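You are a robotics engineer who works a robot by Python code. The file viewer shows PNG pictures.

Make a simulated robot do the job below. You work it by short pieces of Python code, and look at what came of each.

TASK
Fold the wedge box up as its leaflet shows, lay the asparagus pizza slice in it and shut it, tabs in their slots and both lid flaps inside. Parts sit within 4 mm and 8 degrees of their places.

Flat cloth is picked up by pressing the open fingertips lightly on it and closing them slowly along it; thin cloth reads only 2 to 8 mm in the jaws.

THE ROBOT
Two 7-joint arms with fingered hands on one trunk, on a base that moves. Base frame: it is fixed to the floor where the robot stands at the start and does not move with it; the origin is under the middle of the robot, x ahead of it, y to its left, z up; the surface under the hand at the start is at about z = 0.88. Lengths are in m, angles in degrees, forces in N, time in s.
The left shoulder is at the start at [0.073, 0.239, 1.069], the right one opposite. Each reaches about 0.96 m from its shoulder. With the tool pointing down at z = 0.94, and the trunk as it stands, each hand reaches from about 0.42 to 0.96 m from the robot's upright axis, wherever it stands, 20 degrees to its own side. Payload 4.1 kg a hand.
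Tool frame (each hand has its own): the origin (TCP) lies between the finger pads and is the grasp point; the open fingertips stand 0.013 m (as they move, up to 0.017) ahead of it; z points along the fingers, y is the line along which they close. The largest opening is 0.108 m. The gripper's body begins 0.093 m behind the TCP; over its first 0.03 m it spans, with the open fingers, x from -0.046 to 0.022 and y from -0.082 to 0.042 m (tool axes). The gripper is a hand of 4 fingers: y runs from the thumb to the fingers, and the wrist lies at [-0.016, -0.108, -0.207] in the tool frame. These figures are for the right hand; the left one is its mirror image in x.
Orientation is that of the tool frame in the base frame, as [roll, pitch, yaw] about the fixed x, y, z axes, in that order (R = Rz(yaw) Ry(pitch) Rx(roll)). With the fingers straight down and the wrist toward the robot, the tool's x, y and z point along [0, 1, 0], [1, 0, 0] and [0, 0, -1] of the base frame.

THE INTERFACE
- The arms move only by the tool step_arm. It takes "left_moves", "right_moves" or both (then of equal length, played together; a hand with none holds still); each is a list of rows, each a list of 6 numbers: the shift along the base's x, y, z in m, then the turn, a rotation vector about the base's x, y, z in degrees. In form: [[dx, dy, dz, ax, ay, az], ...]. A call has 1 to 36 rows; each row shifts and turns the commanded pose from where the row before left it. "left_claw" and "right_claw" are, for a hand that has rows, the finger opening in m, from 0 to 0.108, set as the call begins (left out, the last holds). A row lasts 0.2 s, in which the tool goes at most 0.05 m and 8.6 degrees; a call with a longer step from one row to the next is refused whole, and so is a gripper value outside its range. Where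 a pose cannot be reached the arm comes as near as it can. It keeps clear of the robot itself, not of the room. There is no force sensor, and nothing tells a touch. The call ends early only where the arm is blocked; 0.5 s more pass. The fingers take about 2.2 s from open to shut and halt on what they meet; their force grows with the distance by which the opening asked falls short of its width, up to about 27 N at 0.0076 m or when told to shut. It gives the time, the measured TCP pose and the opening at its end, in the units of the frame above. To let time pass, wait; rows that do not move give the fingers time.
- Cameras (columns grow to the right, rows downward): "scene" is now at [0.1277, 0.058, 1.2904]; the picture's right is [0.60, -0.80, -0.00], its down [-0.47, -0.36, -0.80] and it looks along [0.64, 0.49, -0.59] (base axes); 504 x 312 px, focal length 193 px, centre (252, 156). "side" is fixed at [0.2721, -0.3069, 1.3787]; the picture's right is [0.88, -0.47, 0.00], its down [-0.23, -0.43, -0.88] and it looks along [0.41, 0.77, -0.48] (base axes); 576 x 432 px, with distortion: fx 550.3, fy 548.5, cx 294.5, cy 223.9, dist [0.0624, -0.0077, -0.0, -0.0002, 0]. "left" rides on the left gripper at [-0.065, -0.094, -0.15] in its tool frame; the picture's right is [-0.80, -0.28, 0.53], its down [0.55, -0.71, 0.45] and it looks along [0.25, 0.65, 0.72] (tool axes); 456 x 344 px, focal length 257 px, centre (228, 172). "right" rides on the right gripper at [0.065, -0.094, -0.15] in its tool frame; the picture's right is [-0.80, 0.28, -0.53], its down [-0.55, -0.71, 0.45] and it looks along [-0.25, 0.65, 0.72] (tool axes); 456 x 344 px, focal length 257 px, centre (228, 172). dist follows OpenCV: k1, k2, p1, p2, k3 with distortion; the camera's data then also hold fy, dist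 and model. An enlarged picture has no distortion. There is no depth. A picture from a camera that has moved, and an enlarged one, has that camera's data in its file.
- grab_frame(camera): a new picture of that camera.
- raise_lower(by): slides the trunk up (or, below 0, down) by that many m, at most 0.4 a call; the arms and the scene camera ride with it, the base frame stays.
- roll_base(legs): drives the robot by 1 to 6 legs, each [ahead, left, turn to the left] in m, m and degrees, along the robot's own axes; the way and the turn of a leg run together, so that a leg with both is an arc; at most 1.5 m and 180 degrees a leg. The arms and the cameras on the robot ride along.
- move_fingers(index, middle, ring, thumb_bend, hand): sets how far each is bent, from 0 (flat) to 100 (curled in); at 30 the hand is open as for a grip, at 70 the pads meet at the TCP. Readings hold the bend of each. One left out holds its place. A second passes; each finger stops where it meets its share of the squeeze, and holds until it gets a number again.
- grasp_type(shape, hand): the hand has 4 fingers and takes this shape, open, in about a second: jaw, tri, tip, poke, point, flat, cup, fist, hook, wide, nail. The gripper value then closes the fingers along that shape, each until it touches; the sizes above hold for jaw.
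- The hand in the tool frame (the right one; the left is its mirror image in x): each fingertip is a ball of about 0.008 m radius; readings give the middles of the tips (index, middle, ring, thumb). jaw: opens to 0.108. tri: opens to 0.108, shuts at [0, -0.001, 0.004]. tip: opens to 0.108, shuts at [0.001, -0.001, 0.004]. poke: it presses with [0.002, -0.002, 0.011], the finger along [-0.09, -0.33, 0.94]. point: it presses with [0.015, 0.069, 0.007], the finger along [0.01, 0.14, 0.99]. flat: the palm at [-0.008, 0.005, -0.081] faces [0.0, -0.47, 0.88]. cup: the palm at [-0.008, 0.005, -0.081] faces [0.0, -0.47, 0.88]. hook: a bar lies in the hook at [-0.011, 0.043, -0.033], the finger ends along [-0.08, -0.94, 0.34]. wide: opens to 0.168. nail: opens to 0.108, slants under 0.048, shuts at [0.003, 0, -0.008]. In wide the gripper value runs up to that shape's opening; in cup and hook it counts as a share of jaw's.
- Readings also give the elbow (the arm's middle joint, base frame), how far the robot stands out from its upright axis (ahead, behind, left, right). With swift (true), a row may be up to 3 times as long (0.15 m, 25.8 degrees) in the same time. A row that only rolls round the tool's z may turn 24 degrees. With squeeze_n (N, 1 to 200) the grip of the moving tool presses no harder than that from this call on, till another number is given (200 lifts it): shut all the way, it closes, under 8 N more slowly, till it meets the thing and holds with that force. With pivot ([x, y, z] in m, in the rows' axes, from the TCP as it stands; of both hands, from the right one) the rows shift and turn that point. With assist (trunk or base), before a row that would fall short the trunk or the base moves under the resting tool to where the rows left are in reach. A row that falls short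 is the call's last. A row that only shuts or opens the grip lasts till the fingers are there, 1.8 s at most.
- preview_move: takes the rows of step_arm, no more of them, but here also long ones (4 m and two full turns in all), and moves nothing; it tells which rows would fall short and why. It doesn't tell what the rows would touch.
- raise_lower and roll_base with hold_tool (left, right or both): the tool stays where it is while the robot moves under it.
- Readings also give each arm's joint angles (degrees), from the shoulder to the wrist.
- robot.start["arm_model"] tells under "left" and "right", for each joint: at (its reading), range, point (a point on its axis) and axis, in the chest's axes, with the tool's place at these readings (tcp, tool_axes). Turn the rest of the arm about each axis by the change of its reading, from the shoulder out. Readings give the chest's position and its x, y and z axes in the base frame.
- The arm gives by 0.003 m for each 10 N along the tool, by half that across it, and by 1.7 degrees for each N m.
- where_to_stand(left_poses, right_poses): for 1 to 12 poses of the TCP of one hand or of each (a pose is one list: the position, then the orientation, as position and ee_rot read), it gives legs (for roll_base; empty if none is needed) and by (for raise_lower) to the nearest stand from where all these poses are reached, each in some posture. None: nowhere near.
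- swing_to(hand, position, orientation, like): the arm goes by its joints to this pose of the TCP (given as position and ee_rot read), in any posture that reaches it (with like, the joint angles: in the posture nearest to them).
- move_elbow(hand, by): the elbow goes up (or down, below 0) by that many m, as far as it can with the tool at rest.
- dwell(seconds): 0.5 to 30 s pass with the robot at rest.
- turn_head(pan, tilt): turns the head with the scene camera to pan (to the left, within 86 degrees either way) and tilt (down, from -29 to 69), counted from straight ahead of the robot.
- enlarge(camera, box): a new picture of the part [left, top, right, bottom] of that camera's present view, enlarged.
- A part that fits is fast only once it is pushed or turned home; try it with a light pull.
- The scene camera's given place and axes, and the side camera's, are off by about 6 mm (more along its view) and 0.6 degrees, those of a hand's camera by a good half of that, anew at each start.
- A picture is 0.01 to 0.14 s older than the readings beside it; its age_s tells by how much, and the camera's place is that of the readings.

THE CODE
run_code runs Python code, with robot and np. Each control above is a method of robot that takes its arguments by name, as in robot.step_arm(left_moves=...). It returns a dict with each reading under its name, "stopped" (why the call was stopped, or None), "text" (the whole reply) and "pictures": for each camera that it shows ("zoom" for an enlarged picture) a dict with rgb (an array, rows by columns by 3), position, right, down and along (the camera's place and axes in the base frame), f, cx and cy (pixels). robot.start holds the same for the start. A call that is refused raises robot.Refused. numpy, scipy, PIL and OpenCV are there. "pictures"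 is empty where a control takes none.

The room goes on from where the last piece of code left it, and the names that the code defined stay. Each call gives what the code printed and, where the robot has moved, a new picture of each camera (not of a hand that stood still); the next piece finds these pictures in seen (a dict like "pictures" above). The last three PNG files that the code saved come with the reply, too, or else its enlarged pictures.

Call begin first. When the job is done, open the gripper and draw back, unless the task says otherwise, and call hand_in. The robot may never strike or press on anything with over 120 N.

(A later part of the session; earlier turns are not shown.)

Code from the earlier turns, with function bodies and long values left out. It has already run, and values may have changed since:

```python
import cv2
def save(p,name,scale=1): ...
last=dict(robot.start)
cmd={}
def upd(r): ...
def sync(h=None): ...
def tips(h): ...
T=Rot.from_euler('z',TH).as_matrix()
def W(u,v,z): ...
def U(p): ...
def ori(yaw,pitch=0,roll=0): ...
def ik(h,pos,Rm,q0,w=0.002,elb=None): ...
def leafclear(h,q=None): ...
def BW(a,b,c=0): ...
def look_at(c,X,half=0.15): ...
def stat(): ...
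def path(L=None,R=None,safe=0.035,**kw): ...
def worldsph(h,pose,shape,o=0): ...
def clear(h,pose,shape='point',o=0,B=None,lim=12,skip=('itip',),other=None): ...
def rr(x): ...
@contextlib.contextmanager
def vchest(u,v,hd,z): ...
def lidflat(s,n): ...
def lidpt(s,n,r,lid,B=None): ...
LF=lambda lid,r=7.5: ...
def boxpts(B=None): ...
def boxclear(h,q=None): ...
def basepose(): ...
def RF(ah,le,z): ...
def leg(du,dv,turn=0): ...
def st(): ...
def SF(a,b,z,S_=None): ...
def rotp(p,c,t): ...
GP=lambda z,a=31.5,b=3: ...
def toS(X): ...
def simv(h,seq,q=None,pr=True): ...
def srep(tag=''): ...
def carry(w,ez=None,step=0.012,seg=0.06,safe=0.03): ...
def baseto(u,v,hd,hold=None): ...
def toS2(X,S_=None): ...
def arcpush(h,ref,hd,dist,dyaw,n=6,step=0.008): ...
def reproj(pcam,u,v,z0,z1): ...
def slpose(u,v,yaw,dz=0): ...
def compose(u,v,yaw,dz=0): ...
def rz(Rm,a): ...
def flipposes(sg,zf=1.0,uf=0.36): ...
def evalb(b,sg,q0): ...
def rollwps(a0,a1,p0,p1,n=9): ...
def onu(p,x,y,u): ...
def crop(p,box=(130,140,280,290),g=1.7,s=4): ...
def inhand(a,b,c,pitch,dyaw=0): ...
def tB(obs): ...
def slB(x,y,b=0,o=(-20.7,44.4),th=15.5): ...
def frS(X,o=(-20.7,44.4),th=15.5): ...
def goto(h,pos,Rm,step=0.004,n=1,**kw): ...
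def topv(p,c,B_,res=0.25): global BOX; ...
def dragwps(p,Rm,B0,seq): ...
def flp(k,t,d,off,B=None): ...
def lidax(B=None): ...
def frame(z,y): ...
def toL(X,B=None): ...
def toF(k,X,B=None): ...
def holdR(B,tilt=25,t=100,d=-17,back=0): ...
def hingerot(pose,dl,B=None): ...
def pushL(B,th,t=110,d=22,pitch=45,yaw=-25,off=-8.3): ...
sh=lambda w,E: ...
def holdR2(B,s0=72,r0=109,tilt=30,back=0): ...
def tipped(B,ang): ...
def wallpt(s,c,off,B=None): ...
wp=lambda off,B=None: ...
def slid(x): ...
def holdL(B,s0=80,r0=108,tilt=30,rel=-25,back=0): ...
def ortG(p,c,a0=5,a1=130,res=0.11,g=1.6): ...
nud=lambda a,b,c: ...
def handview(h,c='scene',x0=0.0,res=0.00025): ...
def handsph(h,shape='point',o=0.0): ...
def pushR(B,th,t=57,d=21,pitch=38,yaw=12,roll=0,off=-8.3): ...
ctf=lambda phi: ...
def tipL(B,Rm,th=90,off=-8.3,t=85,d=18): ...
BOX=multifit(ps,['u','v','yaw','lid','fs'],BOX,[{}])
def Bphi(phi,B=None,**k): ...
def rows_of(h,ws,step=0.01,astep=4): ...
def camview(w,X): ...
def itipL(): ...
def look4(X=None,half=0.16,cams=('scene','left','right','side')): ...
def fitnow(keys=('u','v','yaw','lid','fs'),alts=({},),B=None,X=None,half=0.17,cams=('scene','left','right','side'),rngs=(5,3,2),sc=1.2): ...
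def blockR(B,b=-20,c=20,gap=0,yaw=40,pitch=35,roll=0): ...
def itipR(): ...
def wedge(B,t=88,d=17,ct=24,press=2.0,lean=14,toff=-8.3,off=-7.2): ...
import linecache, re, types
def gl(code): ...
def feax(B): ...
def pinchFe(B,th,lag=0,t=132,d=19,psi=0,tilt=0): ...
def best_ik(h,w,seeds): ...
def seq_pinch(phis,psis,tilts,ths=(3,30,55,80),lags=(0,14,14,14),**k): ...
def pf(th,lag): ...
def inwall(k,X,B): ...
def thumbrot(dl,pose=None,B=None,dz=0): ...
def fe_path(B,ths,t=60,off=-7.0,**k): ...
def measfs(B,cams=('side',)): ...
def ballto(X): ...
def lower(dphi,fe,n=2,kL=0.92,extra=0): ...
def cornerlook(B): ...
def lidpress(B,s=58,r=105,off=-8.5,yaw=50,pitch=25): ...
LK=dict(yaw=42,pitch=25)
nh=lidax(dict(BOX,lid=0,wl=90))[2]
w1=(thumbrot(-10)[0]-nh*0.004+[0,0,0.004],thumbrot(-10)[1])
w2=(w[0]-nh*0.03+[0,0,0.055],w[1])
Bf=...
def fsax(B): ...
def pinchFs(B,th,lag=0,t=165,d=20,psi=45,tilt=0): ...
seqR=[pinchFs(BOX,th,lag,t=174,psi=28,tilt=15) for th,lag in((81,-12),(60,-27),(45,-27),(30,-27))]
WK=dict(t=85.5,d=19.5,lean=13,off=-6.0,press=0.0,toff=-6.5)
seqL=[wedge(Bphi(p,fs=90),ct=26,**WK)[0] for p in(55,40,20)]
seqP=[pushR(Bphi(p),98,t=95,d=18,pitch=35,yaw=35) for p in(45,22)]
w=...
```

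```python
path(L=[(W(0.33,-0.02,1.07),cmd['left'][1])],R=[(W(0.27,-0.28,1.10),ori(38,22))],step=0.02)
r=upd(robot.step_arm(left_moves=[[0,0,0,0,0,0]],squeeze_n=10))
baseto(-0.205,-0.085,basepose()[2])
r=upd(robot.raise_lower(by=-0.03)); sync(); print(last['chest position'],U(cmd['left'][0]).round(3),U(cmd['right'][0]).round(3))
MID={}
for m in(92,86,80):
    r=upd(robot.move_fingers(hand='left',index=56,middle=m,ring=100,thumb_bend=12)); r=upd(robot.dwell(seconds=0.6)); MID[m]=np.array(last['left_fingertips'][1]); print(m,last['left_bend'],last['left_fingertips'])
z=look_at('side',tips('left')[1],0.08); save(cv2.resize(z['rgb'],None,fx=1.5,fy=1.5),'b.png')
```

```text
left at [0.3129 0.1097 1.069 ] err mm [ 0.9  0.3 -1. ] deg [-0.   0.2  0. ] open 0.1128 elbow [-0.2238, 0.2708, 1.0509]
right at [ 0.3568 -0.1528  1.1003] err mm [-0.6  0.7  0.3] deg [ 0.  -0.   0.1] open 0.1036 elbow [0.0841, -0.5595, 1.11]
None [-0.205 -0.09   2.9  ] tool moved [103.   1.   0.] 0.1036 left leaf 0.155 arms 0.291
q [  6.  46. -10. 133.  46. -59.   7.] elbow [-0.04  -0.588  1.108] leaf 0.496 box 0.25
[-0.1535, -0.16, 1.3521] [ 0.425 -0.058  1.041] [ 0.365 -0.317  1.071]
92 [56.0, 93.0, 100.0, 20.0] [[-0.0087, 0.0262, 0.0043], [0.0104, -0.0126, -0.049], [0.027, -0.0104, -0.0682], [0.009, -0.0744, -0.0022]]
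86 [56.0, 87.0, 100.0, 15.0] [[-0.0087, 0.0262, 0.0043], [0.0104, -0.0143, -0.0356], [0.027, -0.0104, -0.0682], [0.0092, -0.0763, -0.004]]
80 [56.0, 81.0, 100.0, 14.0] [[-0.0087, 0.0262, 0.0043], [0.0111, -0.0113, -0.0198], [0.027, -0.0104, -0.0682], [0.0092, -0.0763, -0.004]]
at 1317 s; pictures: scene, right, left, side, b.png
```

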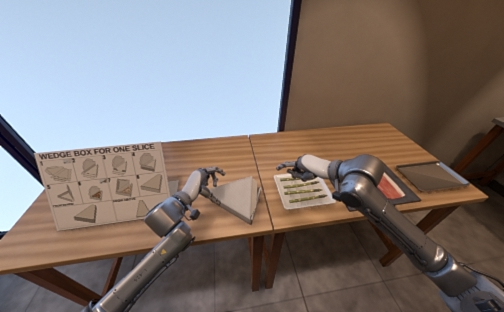

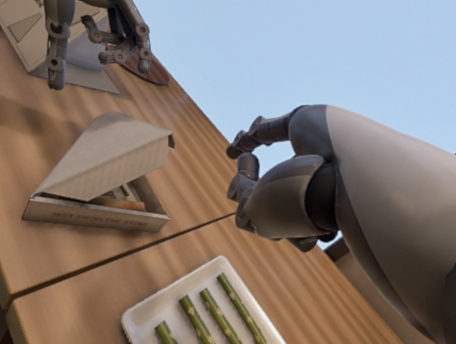

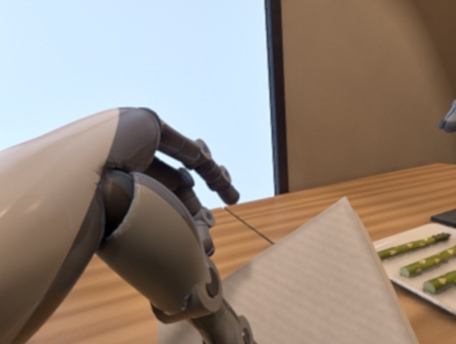

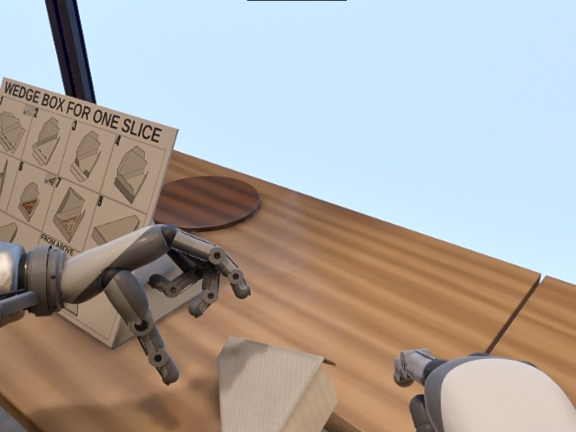

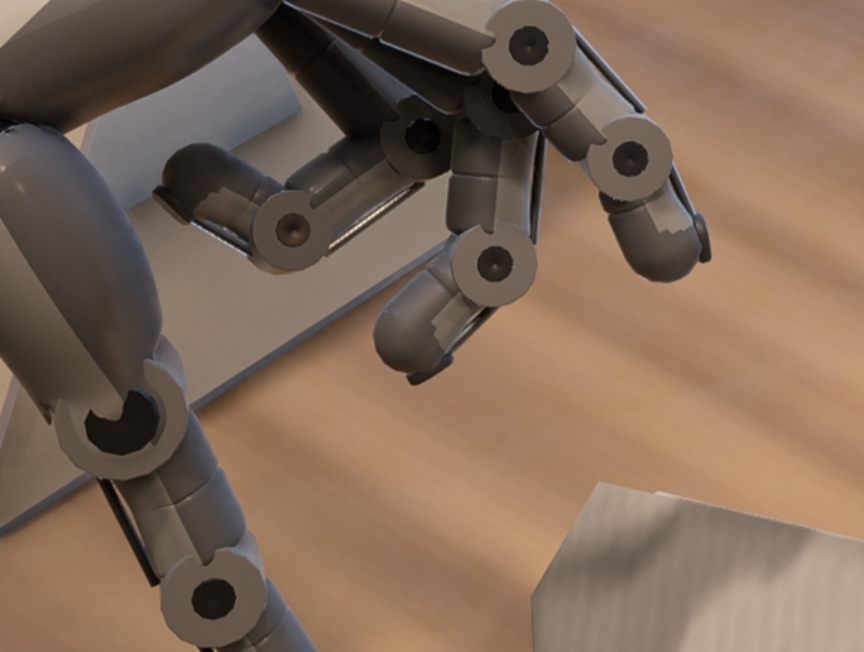

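```python
LI=np.array([-0.0087,0.0265,0.0043]); LT=np.array([0.009,-0.075,-0.0035])
Bf=fitnow(keys=('u','v','yaw','lid','fe','fs'),rngs=(4,3,2),X=BW(60,0,70)); BOX.update({k:Bf[k] for k in('u','v','yaw','lid','fe','fs')})
for lean in(13,5,0):
  for phi in(45,22):
    B=Bphi(phi,fs=90); w,ds,dist=wedge(B,ct=26,**dict(WK,lean=lean))
    print(lean,phi,'ds',ds,{m:toL(w[0]+w[1]@X,B).round(0).tolist() for m,X in MID.items()},'edge r at that s',[round(20+(215-toL(w[0]+w[1]@MID[80],B)[0])*0.8)],'n in tool',(w[1].T@lidax(B)[2]).round(2))
```

```text
{'u': 0.4038, 'v': -0.1917, 'yaw': 67.8, 'lid': 37.5, 'fe': 68.9, 'fs': 82.8} score 253.19
idx [124.  -57.4 -40.1] thumb [113.2  73.5 -43.8] tips [[-0.0087, 0.0262, 0.0043], [0.0092, -0.0763, -0.004]]
13 45 ds 32.5 {92: [169.0, 42.0, -34.0], 86: [165.0, 40.0, -21.0], 80: [164.0, 42.0, -5.0]} edge r at that s [61] n in tool [0.19 0.12 0.97]
13 22 ds 39.7 {92: [165.0, 39.0, -32.0], 86: [161.0, 39.0, -19.0], 80: [160.0, 41.0, -3.0]} edge r at that s [64] n in tool [0.2  0.08 0.98]
5 45 ds 32.5 {92: [163.0, 44.0, -36.0], 86: [161.0, 42.0, -23.0], 80: [161.0, 43.0, -7.0]} edge r at that s [63] n in tool [0.07 0.1  0.99]
5 22 ds 39.7 {92: [159.0, 42.0, -34.0], 86: [157.0, 40.0, -21.0], 80: [158.0, 42.0, -5.0]} edge r at that s [66] n in tool [0.07 0.06 1.  ]
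0 45 ds 32.5 {92: [159.0, 46.0, -37.0], 86: [158.0, 43.0, -24.0], 80: [160.0, 44.0, -8.0]} edge r at that s [64] n in tool [-0.01  0.09  1.  ]
0 22 ds 39.7 {92: [156.0, 44.0, -36.0], 86: [154.0, 42.0, -22.0], 80: [156.0, 43.0, -6.0]} edge r at that s [67] n in tool [-0.01  0.04  1.  ]
at 1317 s; pictures: a.png
```

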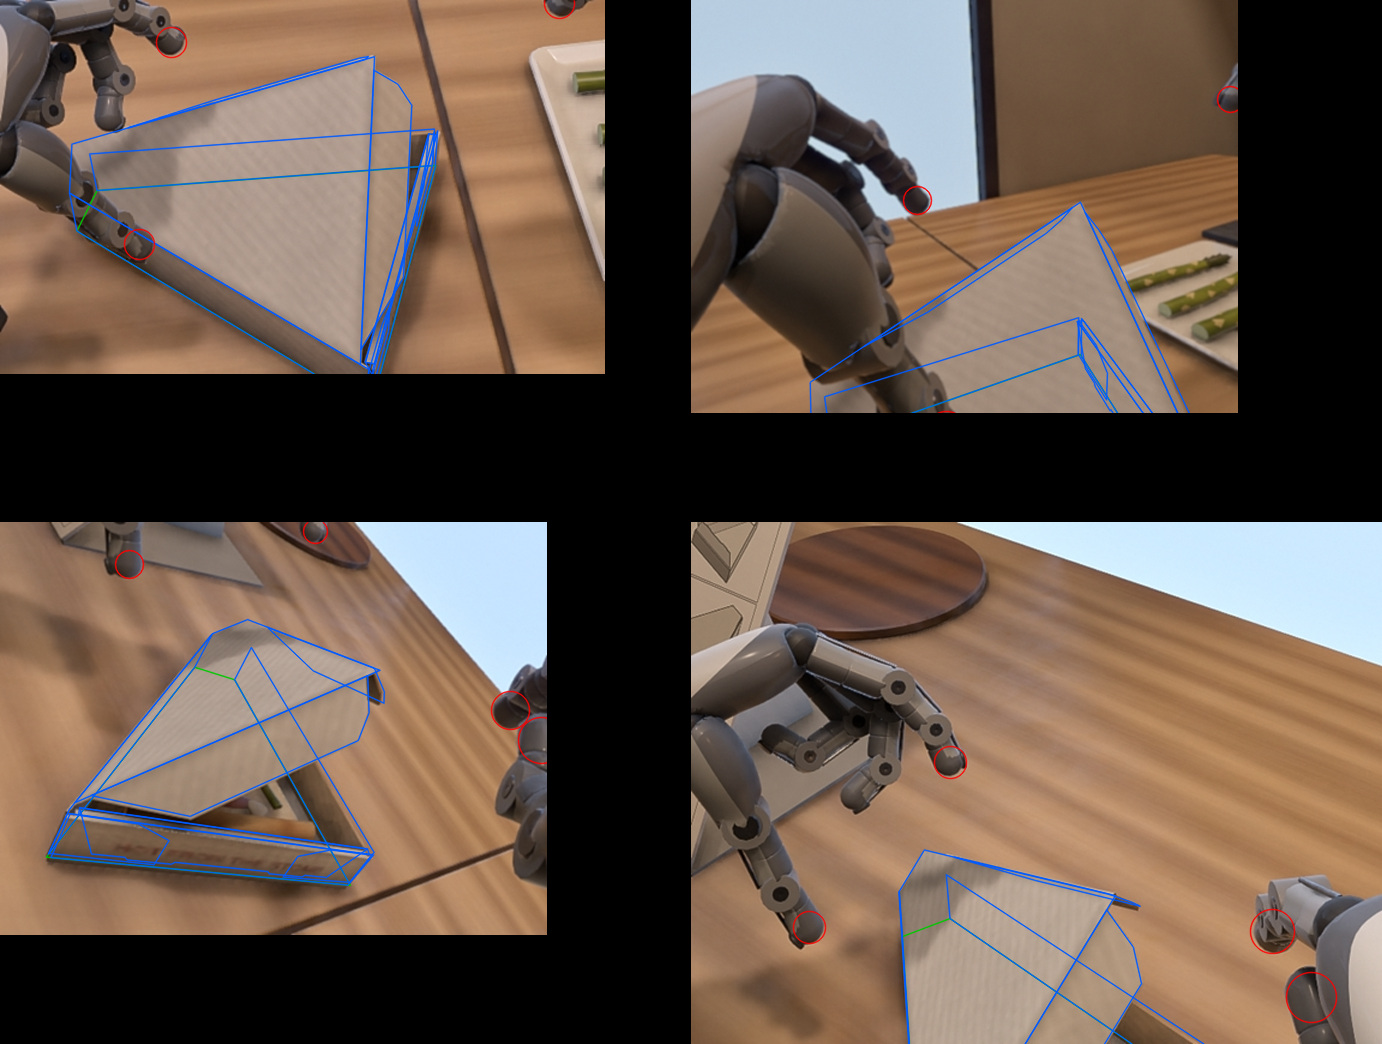

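```python
r=upd(robot.move_fingers(hand='left',index=100,middle=100,ring=100,thumb_bend=12)); r=upd(robot.grasp_type(shape='tip',hand='right')); r=upd(robot.dwell(seconds=0.8)); print(last['left_bend'],last['left_fingertips'])
LT=np.array(last['left_fingertips'][3]); nh=lidax(dict(BOX,lid=0,wl=90))[2]
wS=wedge(Bphi(58,fs=90),ct=26,**dict(WK,lean=8))[0]; wS=(wallpt(135,26,-8.5,BOX)-wS[1]@LT,wS[1])
print(clear('left',wS,'wj',0,dict(BOX,fs=30),lim=15,skip=('itip','index')))
def pfs(th,lag): return pinchFs(BOX,th,lag,t=174,d=20,psi=np.interp(th,[30,82],[12,28]),tilt=np.interp(th,[30,82],[4,15]))
seq=[(82,-10,0.022),(72,-20,0),(60,-27,0),(45,-27,0),(30,-27,0)]
for th,lg,o in seq: print(th,clear('right',pfs(th,lg),'tip',o,dict(BOX,fs=th),lim=9,skip=('itip','ttip'),other=('left',wS,'wj',0)))
wP=pfs(82,-10); w0=(wP[0]-wP[1][:,2]*0.06,wP[1])
simv('right',[(None,w0,None),(None,wP,None)]+[(None,pfs(th,lg),None) for th,lg,o in seq[1:]])
wU=(wS[0]-nh*0.03+[0,0,0.05],wS[1]); wV=(wS[0]-nh*0.01+[0,0,0.004],wS[1])
simv('left',[(None,wU,None),(None,wV,None),(None,wS,None)])
```

```text
[82.0, 93.0, 100.0, 14.0] [[-0.0039, -0.0175, -0.0198], [0.0102, -0.0184, -0.0472], [0.027, -0.0104, -0.0682], [0.0092, -0.0763, -0.004]]
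{'wl': ('ttip', 0), 'lid': ('ttip', 4)}
82 {}
72 {'fs': ('thumb', 8)}
60 {'fs': ('thumb', 8)}
45 {'fs': ('thumb', 8)}
30 {'fs': ('index', 8)}
[-0.21 -0.09  2.9   1.35] [ 0.48 -0.21  1.04] [ 39.  24.   0.  54. 116. -87. -50.] err 0.0 leaf 0.397 box 0.158 elb [ 0.16 -0.44  1.11] 
[-0.21 -0.09  2.9   1.35] [ 0.46 -0.16  1.01] [ 36.  20.  -2.  60. 114. -82. -50.] err 0.0 leaf 0.346 box 0.109 elb [ 0.15 -0.41  1.08] 
[-0.21 -0.09  2.9   1.35] [ 0.46 -0.16  1.02] [ 39.  21.  -3.  58. 112. -88. -65.] err 0.0 leaf 0.337 box 0.118 elb [ 0.16 -0.41  1.1 ] 
[-0.21 -0.09  2.9   1.35] [ 0.46 -0.16  1.02] [ 41.  21.  -4.  60. 109. -91. -79.] err 0.0 leaf 0.331 box 0.133 elb [ 0.17 -0.41  1.11] 
[-0.21 -0.09  2.9   1.35] [ 0.46 -0.16  1.03] [ 41.  21.  -4.  63. 108. -93. -91.] err 0.0 leaf 0.331 box 0.125 elb [ 0.17 -0.41  1.11] 
[-0.21 -0.09  2.9   1.35] [ 0.46 -0.15  1.03] [  41.   21.   -4.   65.  107.  -96. -104.] err 0.0 leaf 0.332 box 0.118 elb [ 0.17 -0.41  1.11] 
[-0.21 -0.09  2.9   1.35] [ 0.44 -0.04  1.01] [ 14.  19. -37.  99. -10. -14.  63.] err 0.0 leaf 0.115 box 0.044 elb [-0.03  0.26  1.  ] 
[-0.21 -0.09  2.9   1.35] [ 0.46 -0.05  0.96] [ 14.  14. -36.  89. -11.  -7.  59.] err 0.0 leaf 0.104 box 0.008 elb [-0.03  0.23  0.99] 
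[-0.21 -0.09  2.9   1.35] [ 0.46 -0.06  0.96] [ 15.  13. -35.  87. -11.  -6.  59.] err 0.0 leaf 0.101 box -0.001 elb [-0.02  0.22  0.99]
at 1320 s; pictures: scene, left, side
```

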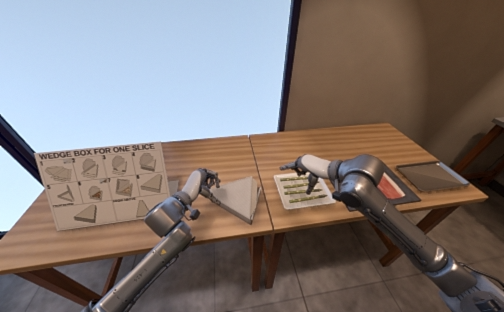

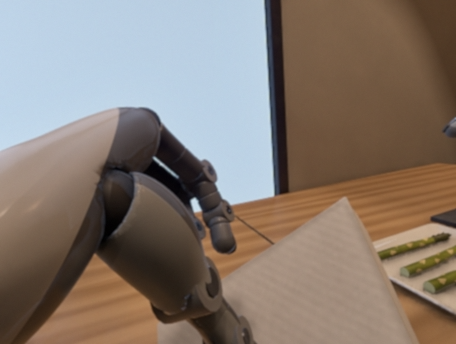

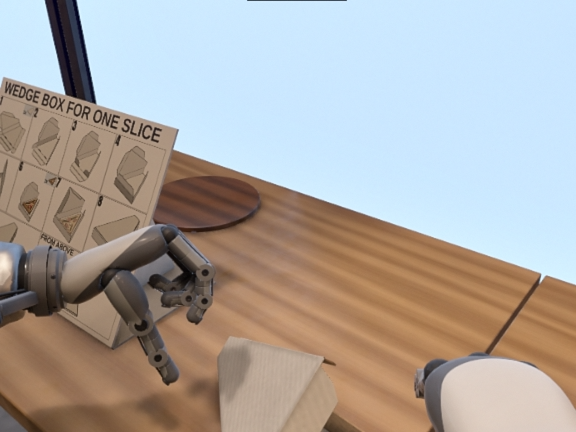

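```python
r=upd(robot.move_fingers(hand='left',index=15)); r=upd(robot.dwell(seconds=2.0)); r=upd(robot.move_fingers(hand='left',middle=100,ring=100)); r=upd(robot.dwell(seconds=0.6)); print(last['left_bend'],last['left_fingertips'])
LT=np.array(last['left_fingertips'][3]); wS=(wallpt(135,26,-8.5,BOX)-wS[1]@LT,wS[1])
Xi=wS[0]+wS[1]@np.array(last['left_fingertips'][0]); print('index in lid frame',toL(Xi).round(0),'vs flap at 30',toF('fs',Xi,dict(BOX,fs=30)).round(0))
for th,lg,o in seq:
    n_,X_,r_=worldsph('right',pfs(th,lg),'tip',o); print(th,round(((np.linalg.norm(X_-Xi,axis=1)-r_).min()-0.008)*1000),end='; ')
wU=(wS[0]-nh*0.03+[0,0,0.05],wS[1]); wV=(wS[0]-nh*0.01+[0,0,0.004],wS[1])
path(L=[wU,wV],step=0.015,astep=5); path(L=[wS],step=0.003)
path(R=[(W(0.44,-0.28,1.10),ori(60,15)),w0],step=0.02,astep=6,rclaw=0.026)
Bf=fitnow(keys=('u','v','yaw','lid','fs'),rngs=(3,2),X=BW(60,0,70)); print(np.round(last['right_joint angles']),last['right_opening']); stat()
```

```text
[22.0, 100.0, 100.0, 17.0] [[-0.01, 0.0754, -0.0042], [0.0094, -0.0072, -0.0616], [0.027, -0.0104, -0.0682], [0.0094, -0.0759, -0.0038]]
index in lid frame [193. 127.   3.] vs flap at 30 [ 85.  54. -27.]
82 79; 72 85; 60 84; 45 83; 30 83; left at [0.4422 0.1267 0.9621] err mm [ 0.9  0.3 -2. ] deg [ 0.1 -0.3  0.1] open 0.1444 elbow [-0.1135, 0.1965, 0.995]
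left at [0.4511 0.124  0.9596] err mm [ 0.3  0.8 -0.5] deg [ 0.1 -0.3  0.1] open 0.1482 elbow [-0.1107, 0.1915, 0.9955]
right at [ 0.5237 -0.0103  1.0387] err mm [ 0.3  0.3 -1.5] deg [ 0.   0.1 -0. ] open 0.024 elbow [0.3215, -0.353, 1.1111]
{'u': 0.4038, 'v': -0.1922, 'yaw': 67.6, 'lid': 37.0, 'fs': 83.8} score 219.79
idx [ 86.2   9.1 -72.8] thumb [136.3 -11.6  -7. ] tips [[-0.0111, 0.0875, -0.0088], [0.0094, -0.0759, -0.0038]]
[ 39.  27.  -4.  56. 121. -84. -50.] 0.024
leaf L/R 0.102 0.398 arms 0.244
at 1332 s; pictures: scene, right, left, side, a.png
```

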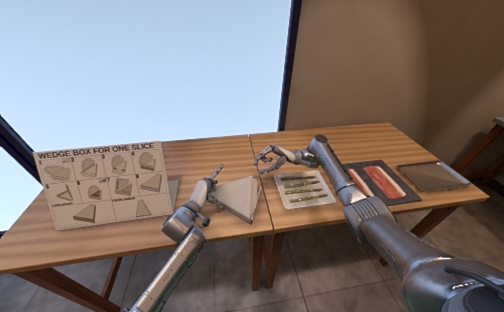

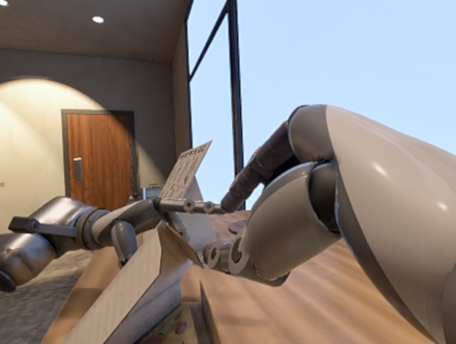

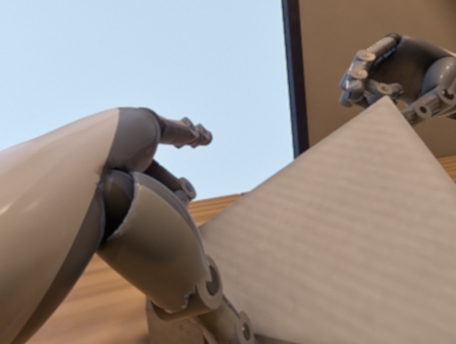

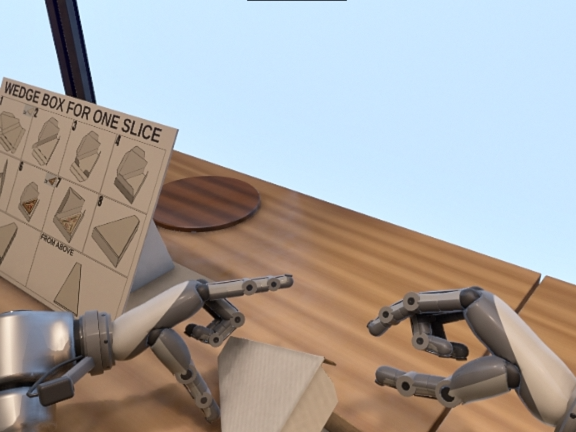

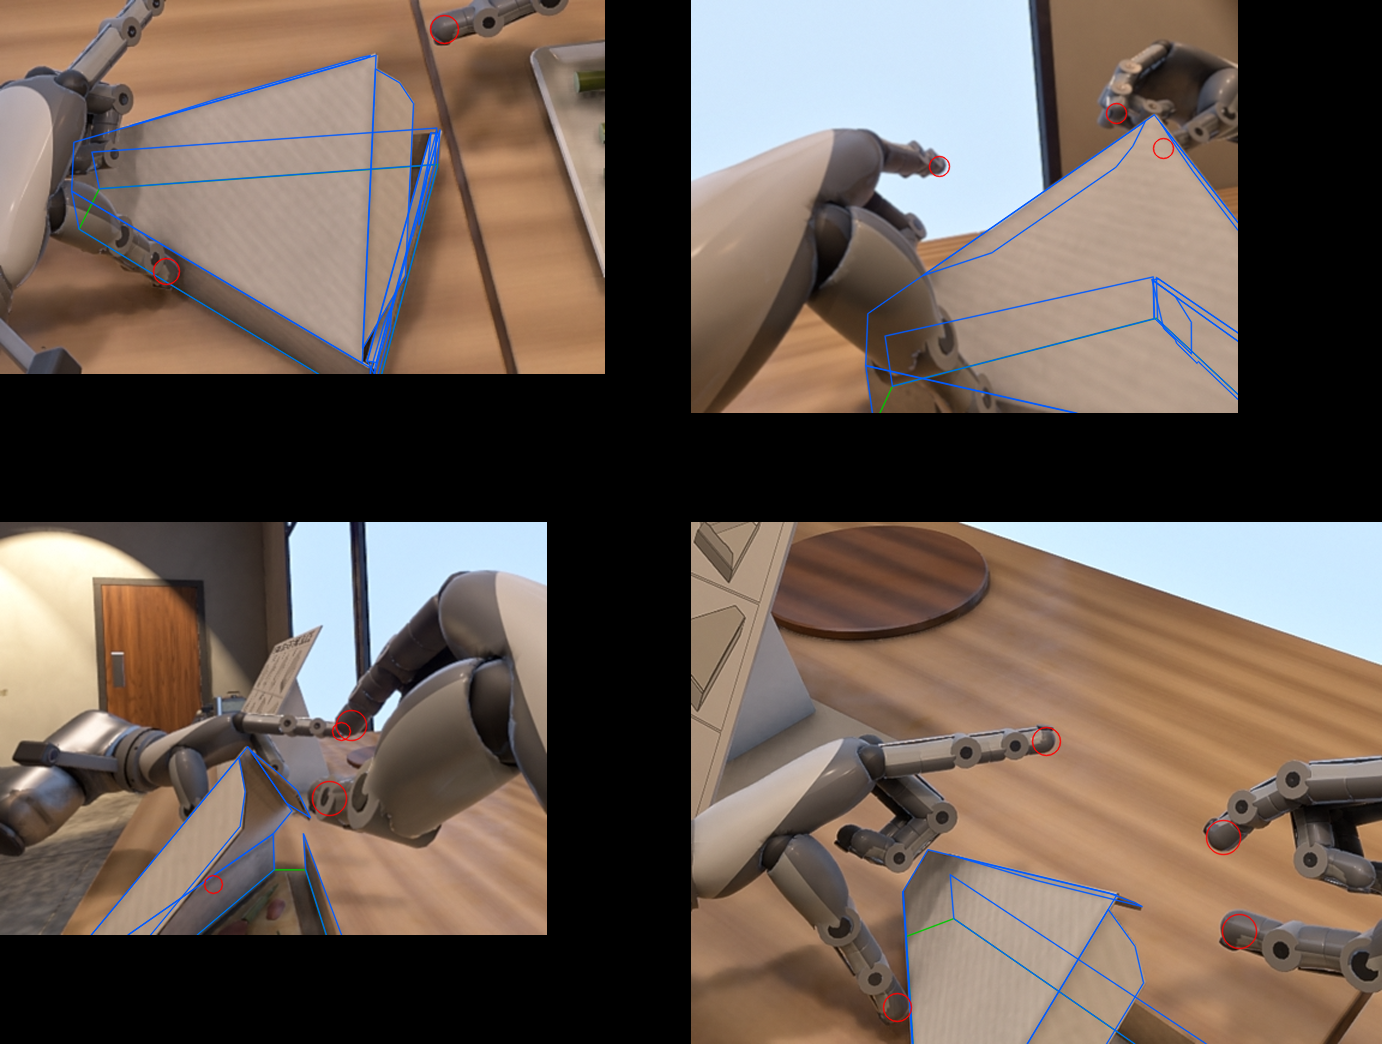

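```python
BOX.update({k:Bf[k] for k in('u','v','yaw','lid')}); BOX['fs']=82
et,ed,ei=fsax(BOX); wP=pfs(82,-10)
w1=(wP[0]+ed*0.035+et*0.015,wP[1])
for f in(1,0.6,0.3,0): print(f,clear('right',(wP[0]+(w1[0]-wP[0])*f,wP[1]),'tip',0.024,BOX,lim=12,skip=()))
path(R=[w1],step=0.012); goto('right',*wP,step=0.006)
Bf=fitnow(keys=('u','v','yaw','lid','fs'),rngs=(3,2),X=BW(60,0,70))
tp=tips('right'); print('index',toF('fs',tp[0],Bf).round(1),'thumb',toF('fs',tp[3],Bf).round(1))
```

```text
1 {}
0.6 {'fs': ('itip', 10)}
0.3 {'fs': ('itip', 9)}
0 {'fs': ('itip', 9)}
right at [0.5191 0.0085 1.0038] err mm [ 2.  -0.7 -0.4] deg [ 0.  -0.2  0.2] open 0.024 elbow [0.3205, -0.3244, 1.1138]
right at [0.4868 0.0279 1.0162] err mm [ 0.3 -1.1  1. ] deg [ 0.1 -0.3  0.1] open 0.024 elbow [0.2991, -0.3427, 1.0889]
left over [ 0.9  0.8 -0.5]
{'u': 0.404, 'v': -0.1918, 'yaw': 67.6, 'lid': 37.4, 'fs': 83.1} score 212.51
idx [ 86.9   9.  -72.5] thumb [135.5 -11.4  -6.9] tips [[-0.0111, 0.0875, -0.0088], [0.0094, -0.0759, -0.0038]]
index [168.7  14.6 -19.9] thumb [177.8  29.2  18. ]
at 1336 s; pictures: scene, right, side, a.png
```

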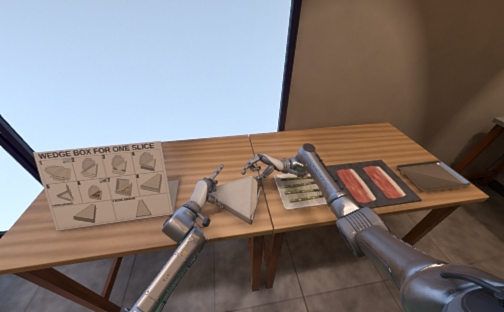

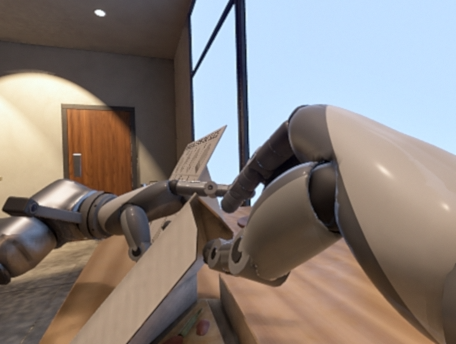

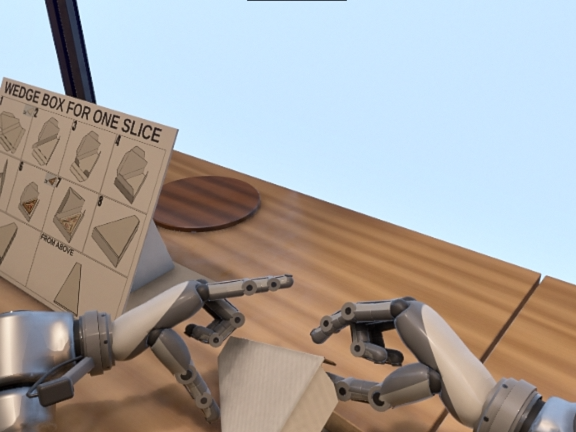

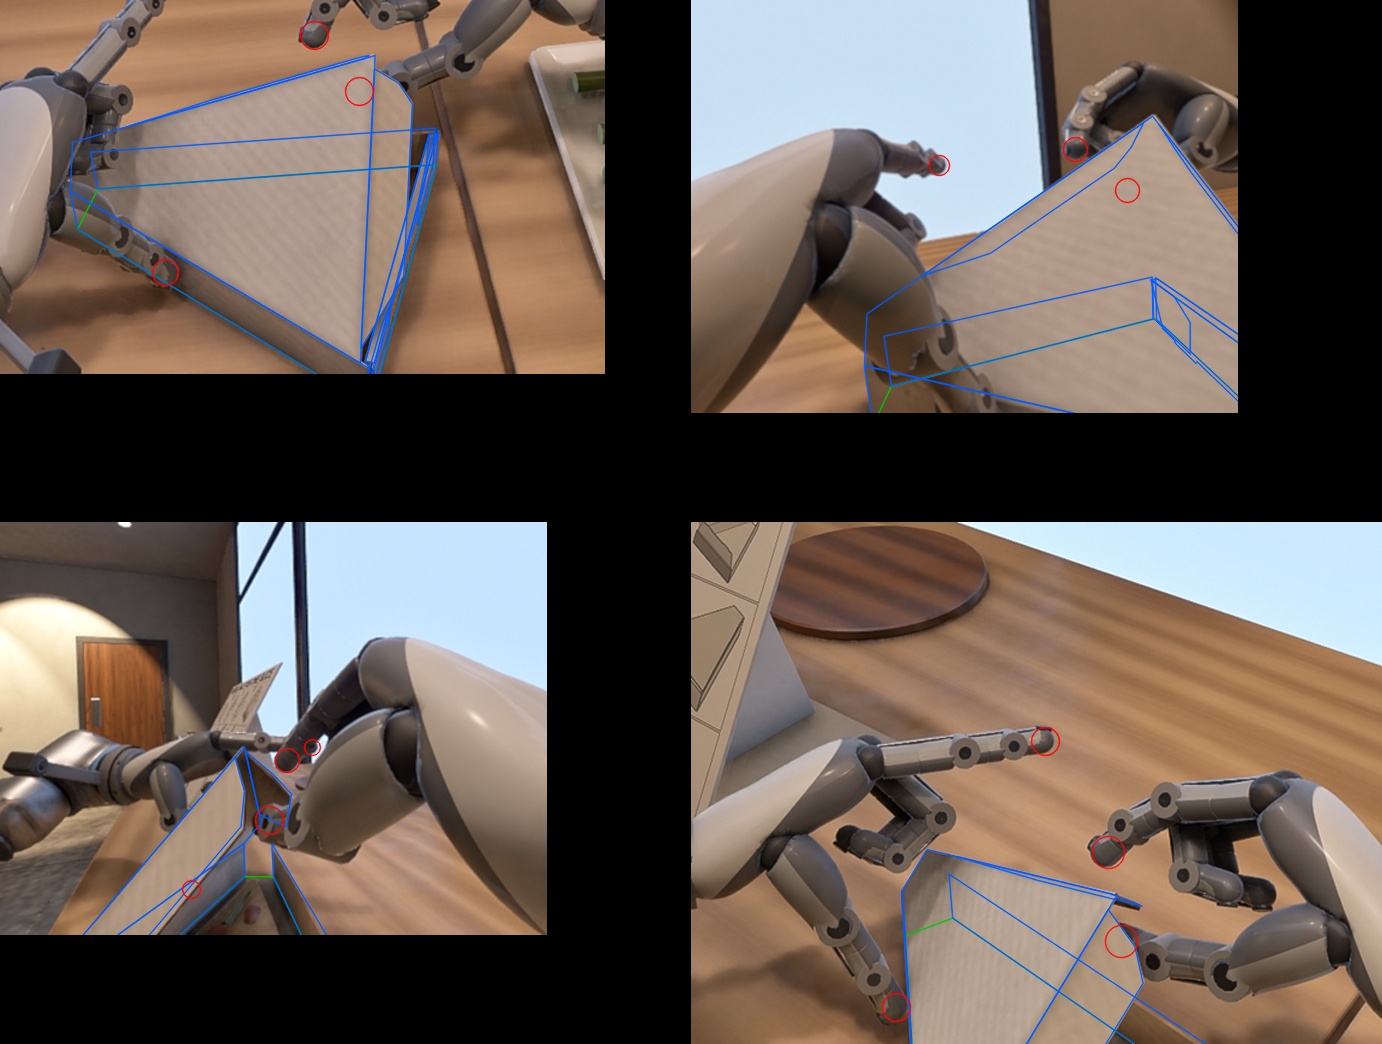

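```python
def pfs(th,lag,d=18): return pinchFs(BOX,th,lag,t=174,d=d,psi=np.interp(th,[30,82],[12,28]),tilt=np.interp(th,[30,82],[4,15]))
path(R=[(cmd['right'][0]-ed*0.003,cmd['right'][1])],step=0.003)
path(R=[cmd['right']],rclaw=0.0,squeeze_n=14); r=upd(robot.dwell(seconds=0.6)); print(last['right_opening'])
path(R=[pfs(74,-18),pfs(62,-26),pfs(50,-27)],step=0.01,astep=6)
Bf=fitnow(keys=('u','v','yaw','lid','fs'),alts=[dict(fs=50),dict(fs=60)],rngs=(4,3,2),X=BW(60,0,70))
tp=tips('right'); print('index',toF('fs',tp[0],Bf).round(1),'thumb',toF('fs',tp[3],Bf).round(1),np.round(last['right_joint angles']))
```

```text
right at [0.4839 0.0292 1.0157] err mm [ 0.1 -1.6 -0.1] deg [ 0.  -0.2 -0. ] open 0.024 elbow [0.2959, -0.3442, 1.0841]
right at [0.4843 0.0295 1.0158] err mm [ 0.5 -1.3 -0. ] deg [ 0.  -0.2  0.1] open 0.0007 elbow [0.2984, -0.3434, 1.0848]
0.0011
right at [0.4882 0.0339 1.027 ] err mm [ 1.5 -0.6  0.9] deg [ 0.4 -0.   0.1] open 0.0007 elbow [0.3197, -0.3269, 1.1067]
{'u': 0.3997, 'v': -0.1945, 'yaw': 65.8, 'lid': 37.9, 'fs': 35.5} score 219.21
idx [ 81.4  57.9 -46.3] thumb [138.2 -11.1  -7.9] tips [[-0.0111, 0.0875, -0.0088], [0.0094, -0.0748, -0.0033]]
index [171.   16.6  -4.9] thumb [171.8  22.3   7.1] [ 40.  24.  -7.  65. 112. -90. -87.]
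at 1342 s; pictures: scene, right, side, a.png
```

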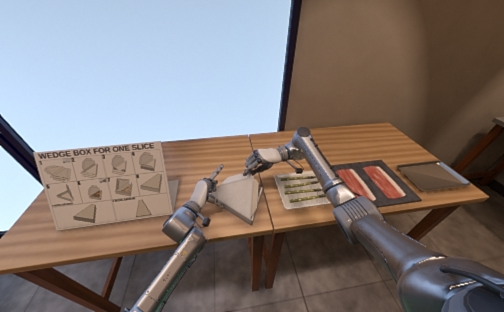

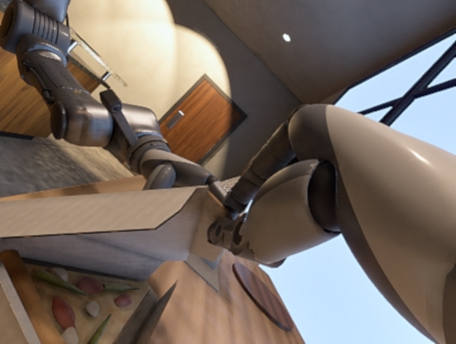

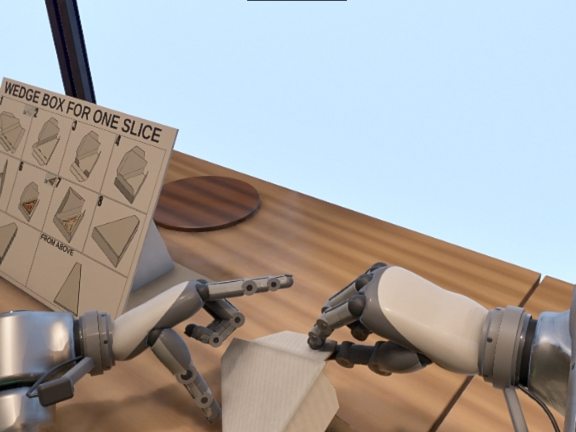

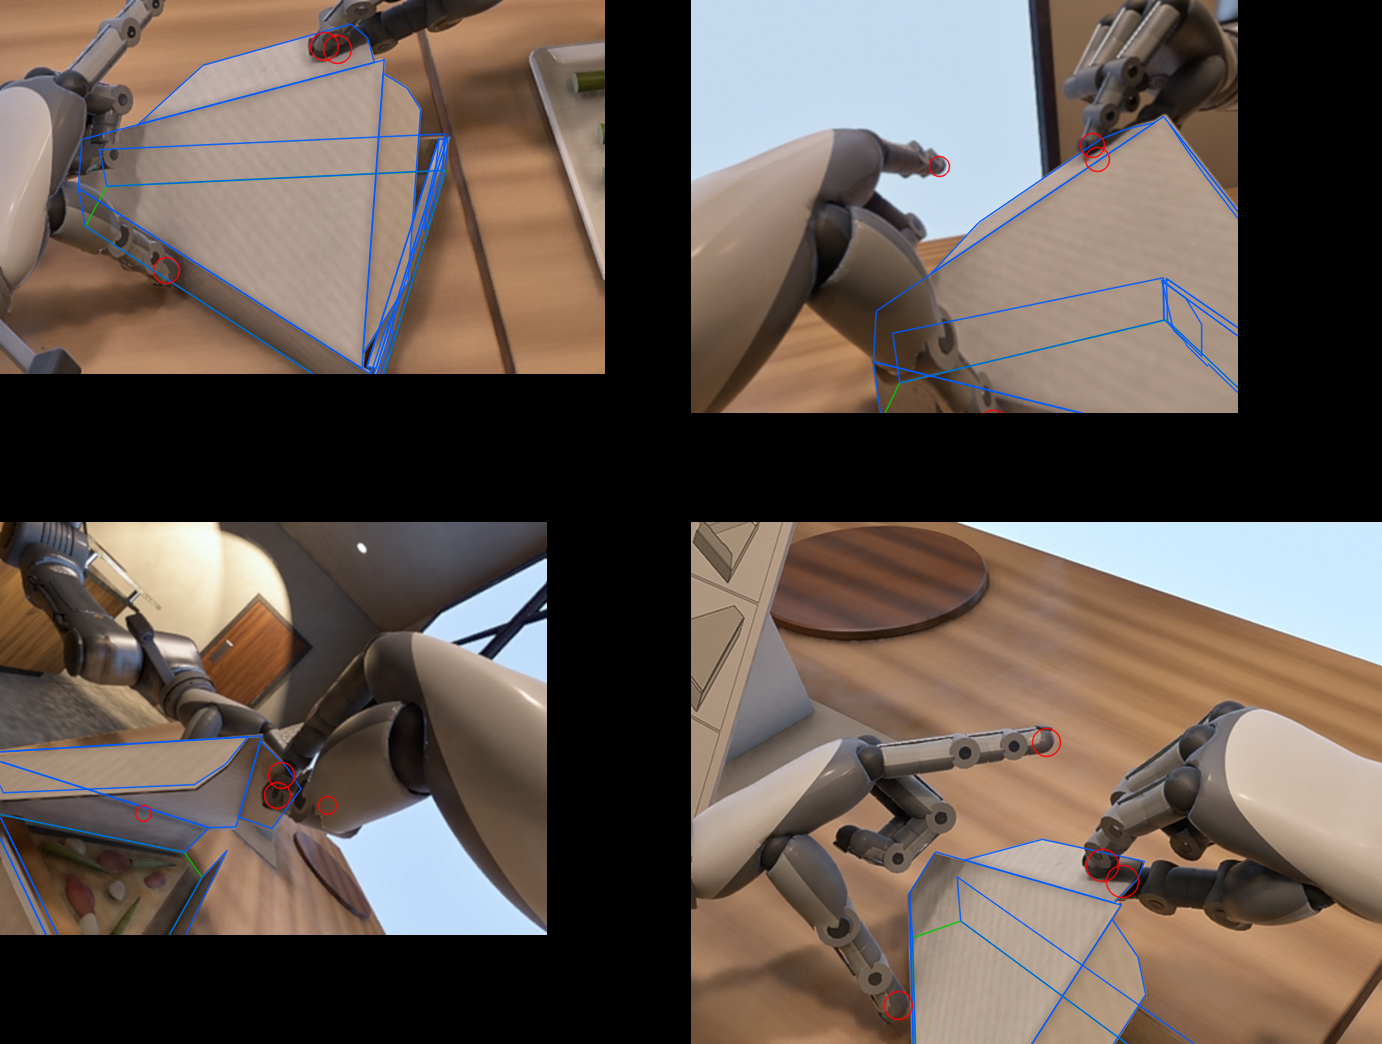

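```python
BOX.update({k:Bf[k] for k in('u','v','yaw','lid')})
path(R=[pfs(42,-6,19.5),pfs(52,0,19.5)],step=0.01,astep=6)
path(R=[cmd['right']],rclaw=0.026,squeeze_n=200); r=upd(robot.dwell(seconds=0.7)); print(last['right_opening'])
et,ed,ei=fsax(dict(BOX,fs=52)); c0=cmd['right']
path(R=[(c0[0]+ed*0.035+et*0.02,c0[1])],step=0.01)
Bf=fitnow(keys=('u','v','yaw','lid','fs','fe'),alts=[dict(fs=50),dict(fs=60)],rngs=(4,3,2),X=BW(60,0,70))
```

```text
right at [0.4904 0.0281 1.0241] err mm [ 1.3 -0.2  1.3] deg [0.1 0.2 0.2] open 0.0007 elbow [0.2856, -0.3543, 1.0716]
right at [0.4905 0.0282 1.0239] err mm [ 1.4 -0.1  1.1] deg [-0.   0.1  0.2] open 0.0273 elbow [0.2847, -0.3553, 1.0739]
0.0274
right at [0.5264 0.0105 1.0289] err mm [ 0.9 -1.3  0.6] deg [0.  0.1 0.3] open 0.0274 elbow [0.3103, -0.3469, 1.0998]
{'u': 0.402, 'v': -0.194, 'yaw': 63.8, 'lid': 37.2, 'fs': 53.3, 'fe': 62.2} score 189.78
idx [ 80.3  34.8 -60.3] thumb [132.9 -11.3 -12.8] tips [[-0.0111, 0.0875, -0.0088], [0.0094, -0.0748, -0.0033]]
at 1347 s; pictures: scene, right, side, a.png
```

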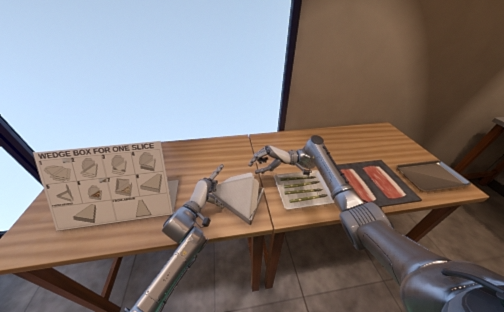

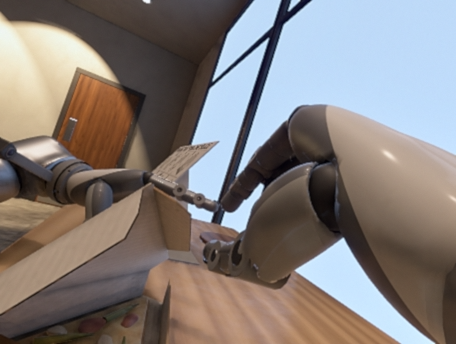

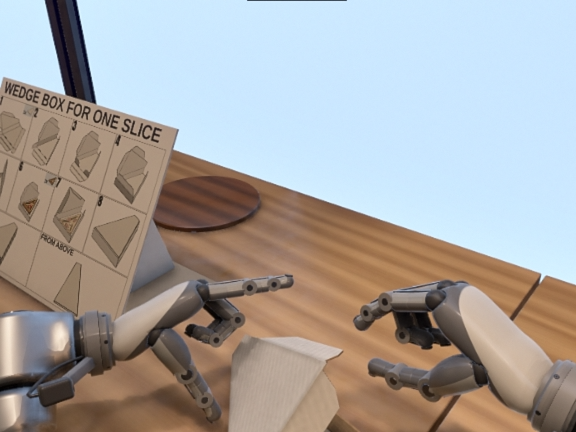

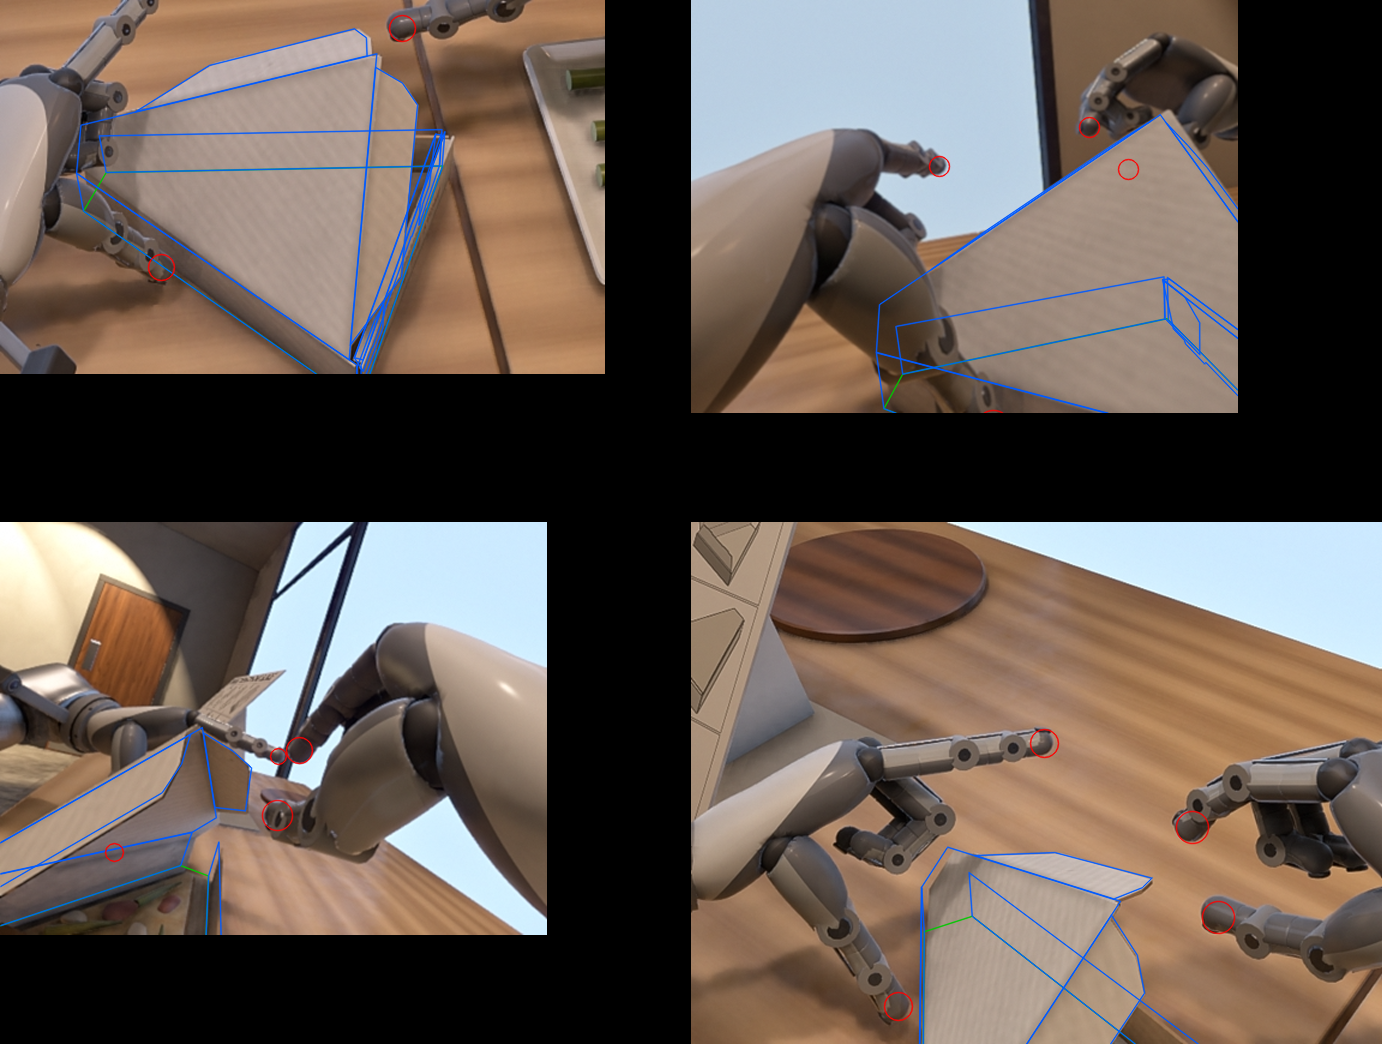

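```python
nh=lidax(dict(BOX,lid=0,wl=90))[2]
path(L=[(cmd['left'][0]-nh*0.008,cmd['left'][1]),(cmd['left'][0]-nh*0.03+[0,0,0.05],cmd['left'][1])],step=0.012)
path(R=[(W(0.46,-0.26,1.09),ori(60,15)),(W(0.34,-0.28,1.07),ori(38,22))],step=0.025,astep=7)
r=upd(robot.grasp_type(shape='point',hand='right'))
r=upd(robot.move_fingers(hand='left',index=36,middle=82,ring=100,thumb_bend=12))
for i in range(3): r=upd(robot.dwell(seconds=1.0)); print(last['left_bend'],last['left_fingertips'])
Bf=fitnow(keys=('u','v','yaw','lid','fs','fe'),alts=[dict(fs=53,fe=70,yaw=62.5,u=0.401,v=-0.198,lid=37),dict(fs=53,fe=70,yaw=64,u=0.402,v=-0.195,lid=37)],rngs=(4,3,2),X=BW(60,0,70))
```

```text
left at [0.4244 0.1341 1.0102] err mm [1.7 0.3 0.1] deg [-0.  -0.2  0.2] open 0.1478 elbow [-0.1332, 0.2288, 0.9971]
right at [ 0.4228 -0.1264  1.0718] err mm [ 0.9 -0.   1.8] deg [-0.3  0.1 -0.1] open 0.0274 elbow [0.182, -0.5479, 1.0703]
[36.0, 90.0, 100.0, 7.0] [[-0.0093, 0.0544, 0.0044], [0.0116, -0.0104, -0.0431], [0.027, -0.0104, -0.0682], [0.0093, -0.0759, -0.0052]]
[36.0, 88.0, 100.0, 6.0] [[-0.0092, 0.053, 0.004], [0.0106, -0.0102, -0.0382], [0.027, -0.0104, -0.0682], [0.0093, -0.0759, -0.0052]]
[36.0, 85.0, 100.0, 6.0] [[-0.0092, 0.053, 0.004], [0.0109, -0.0117, -0.032], [0.027, -0.0104, -0.0682], [0.0093, -0.0759, -0.0052]]
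{'u': 0.3994, 'v': -0.1958, 'yaw': 62.1, 'lid': 36.5, 'fs': 51.7, 'fe': 68.8} score 280.77
idx [ 87.5 -11.  -71.8] thumb [130.4  39.  -49.3] tips [[-0.0092, 0.053, 0.004], [0.0093, -0.0759, -0.0052]]
at 1358 s; pictures: scene, right, left, side, a.png
```

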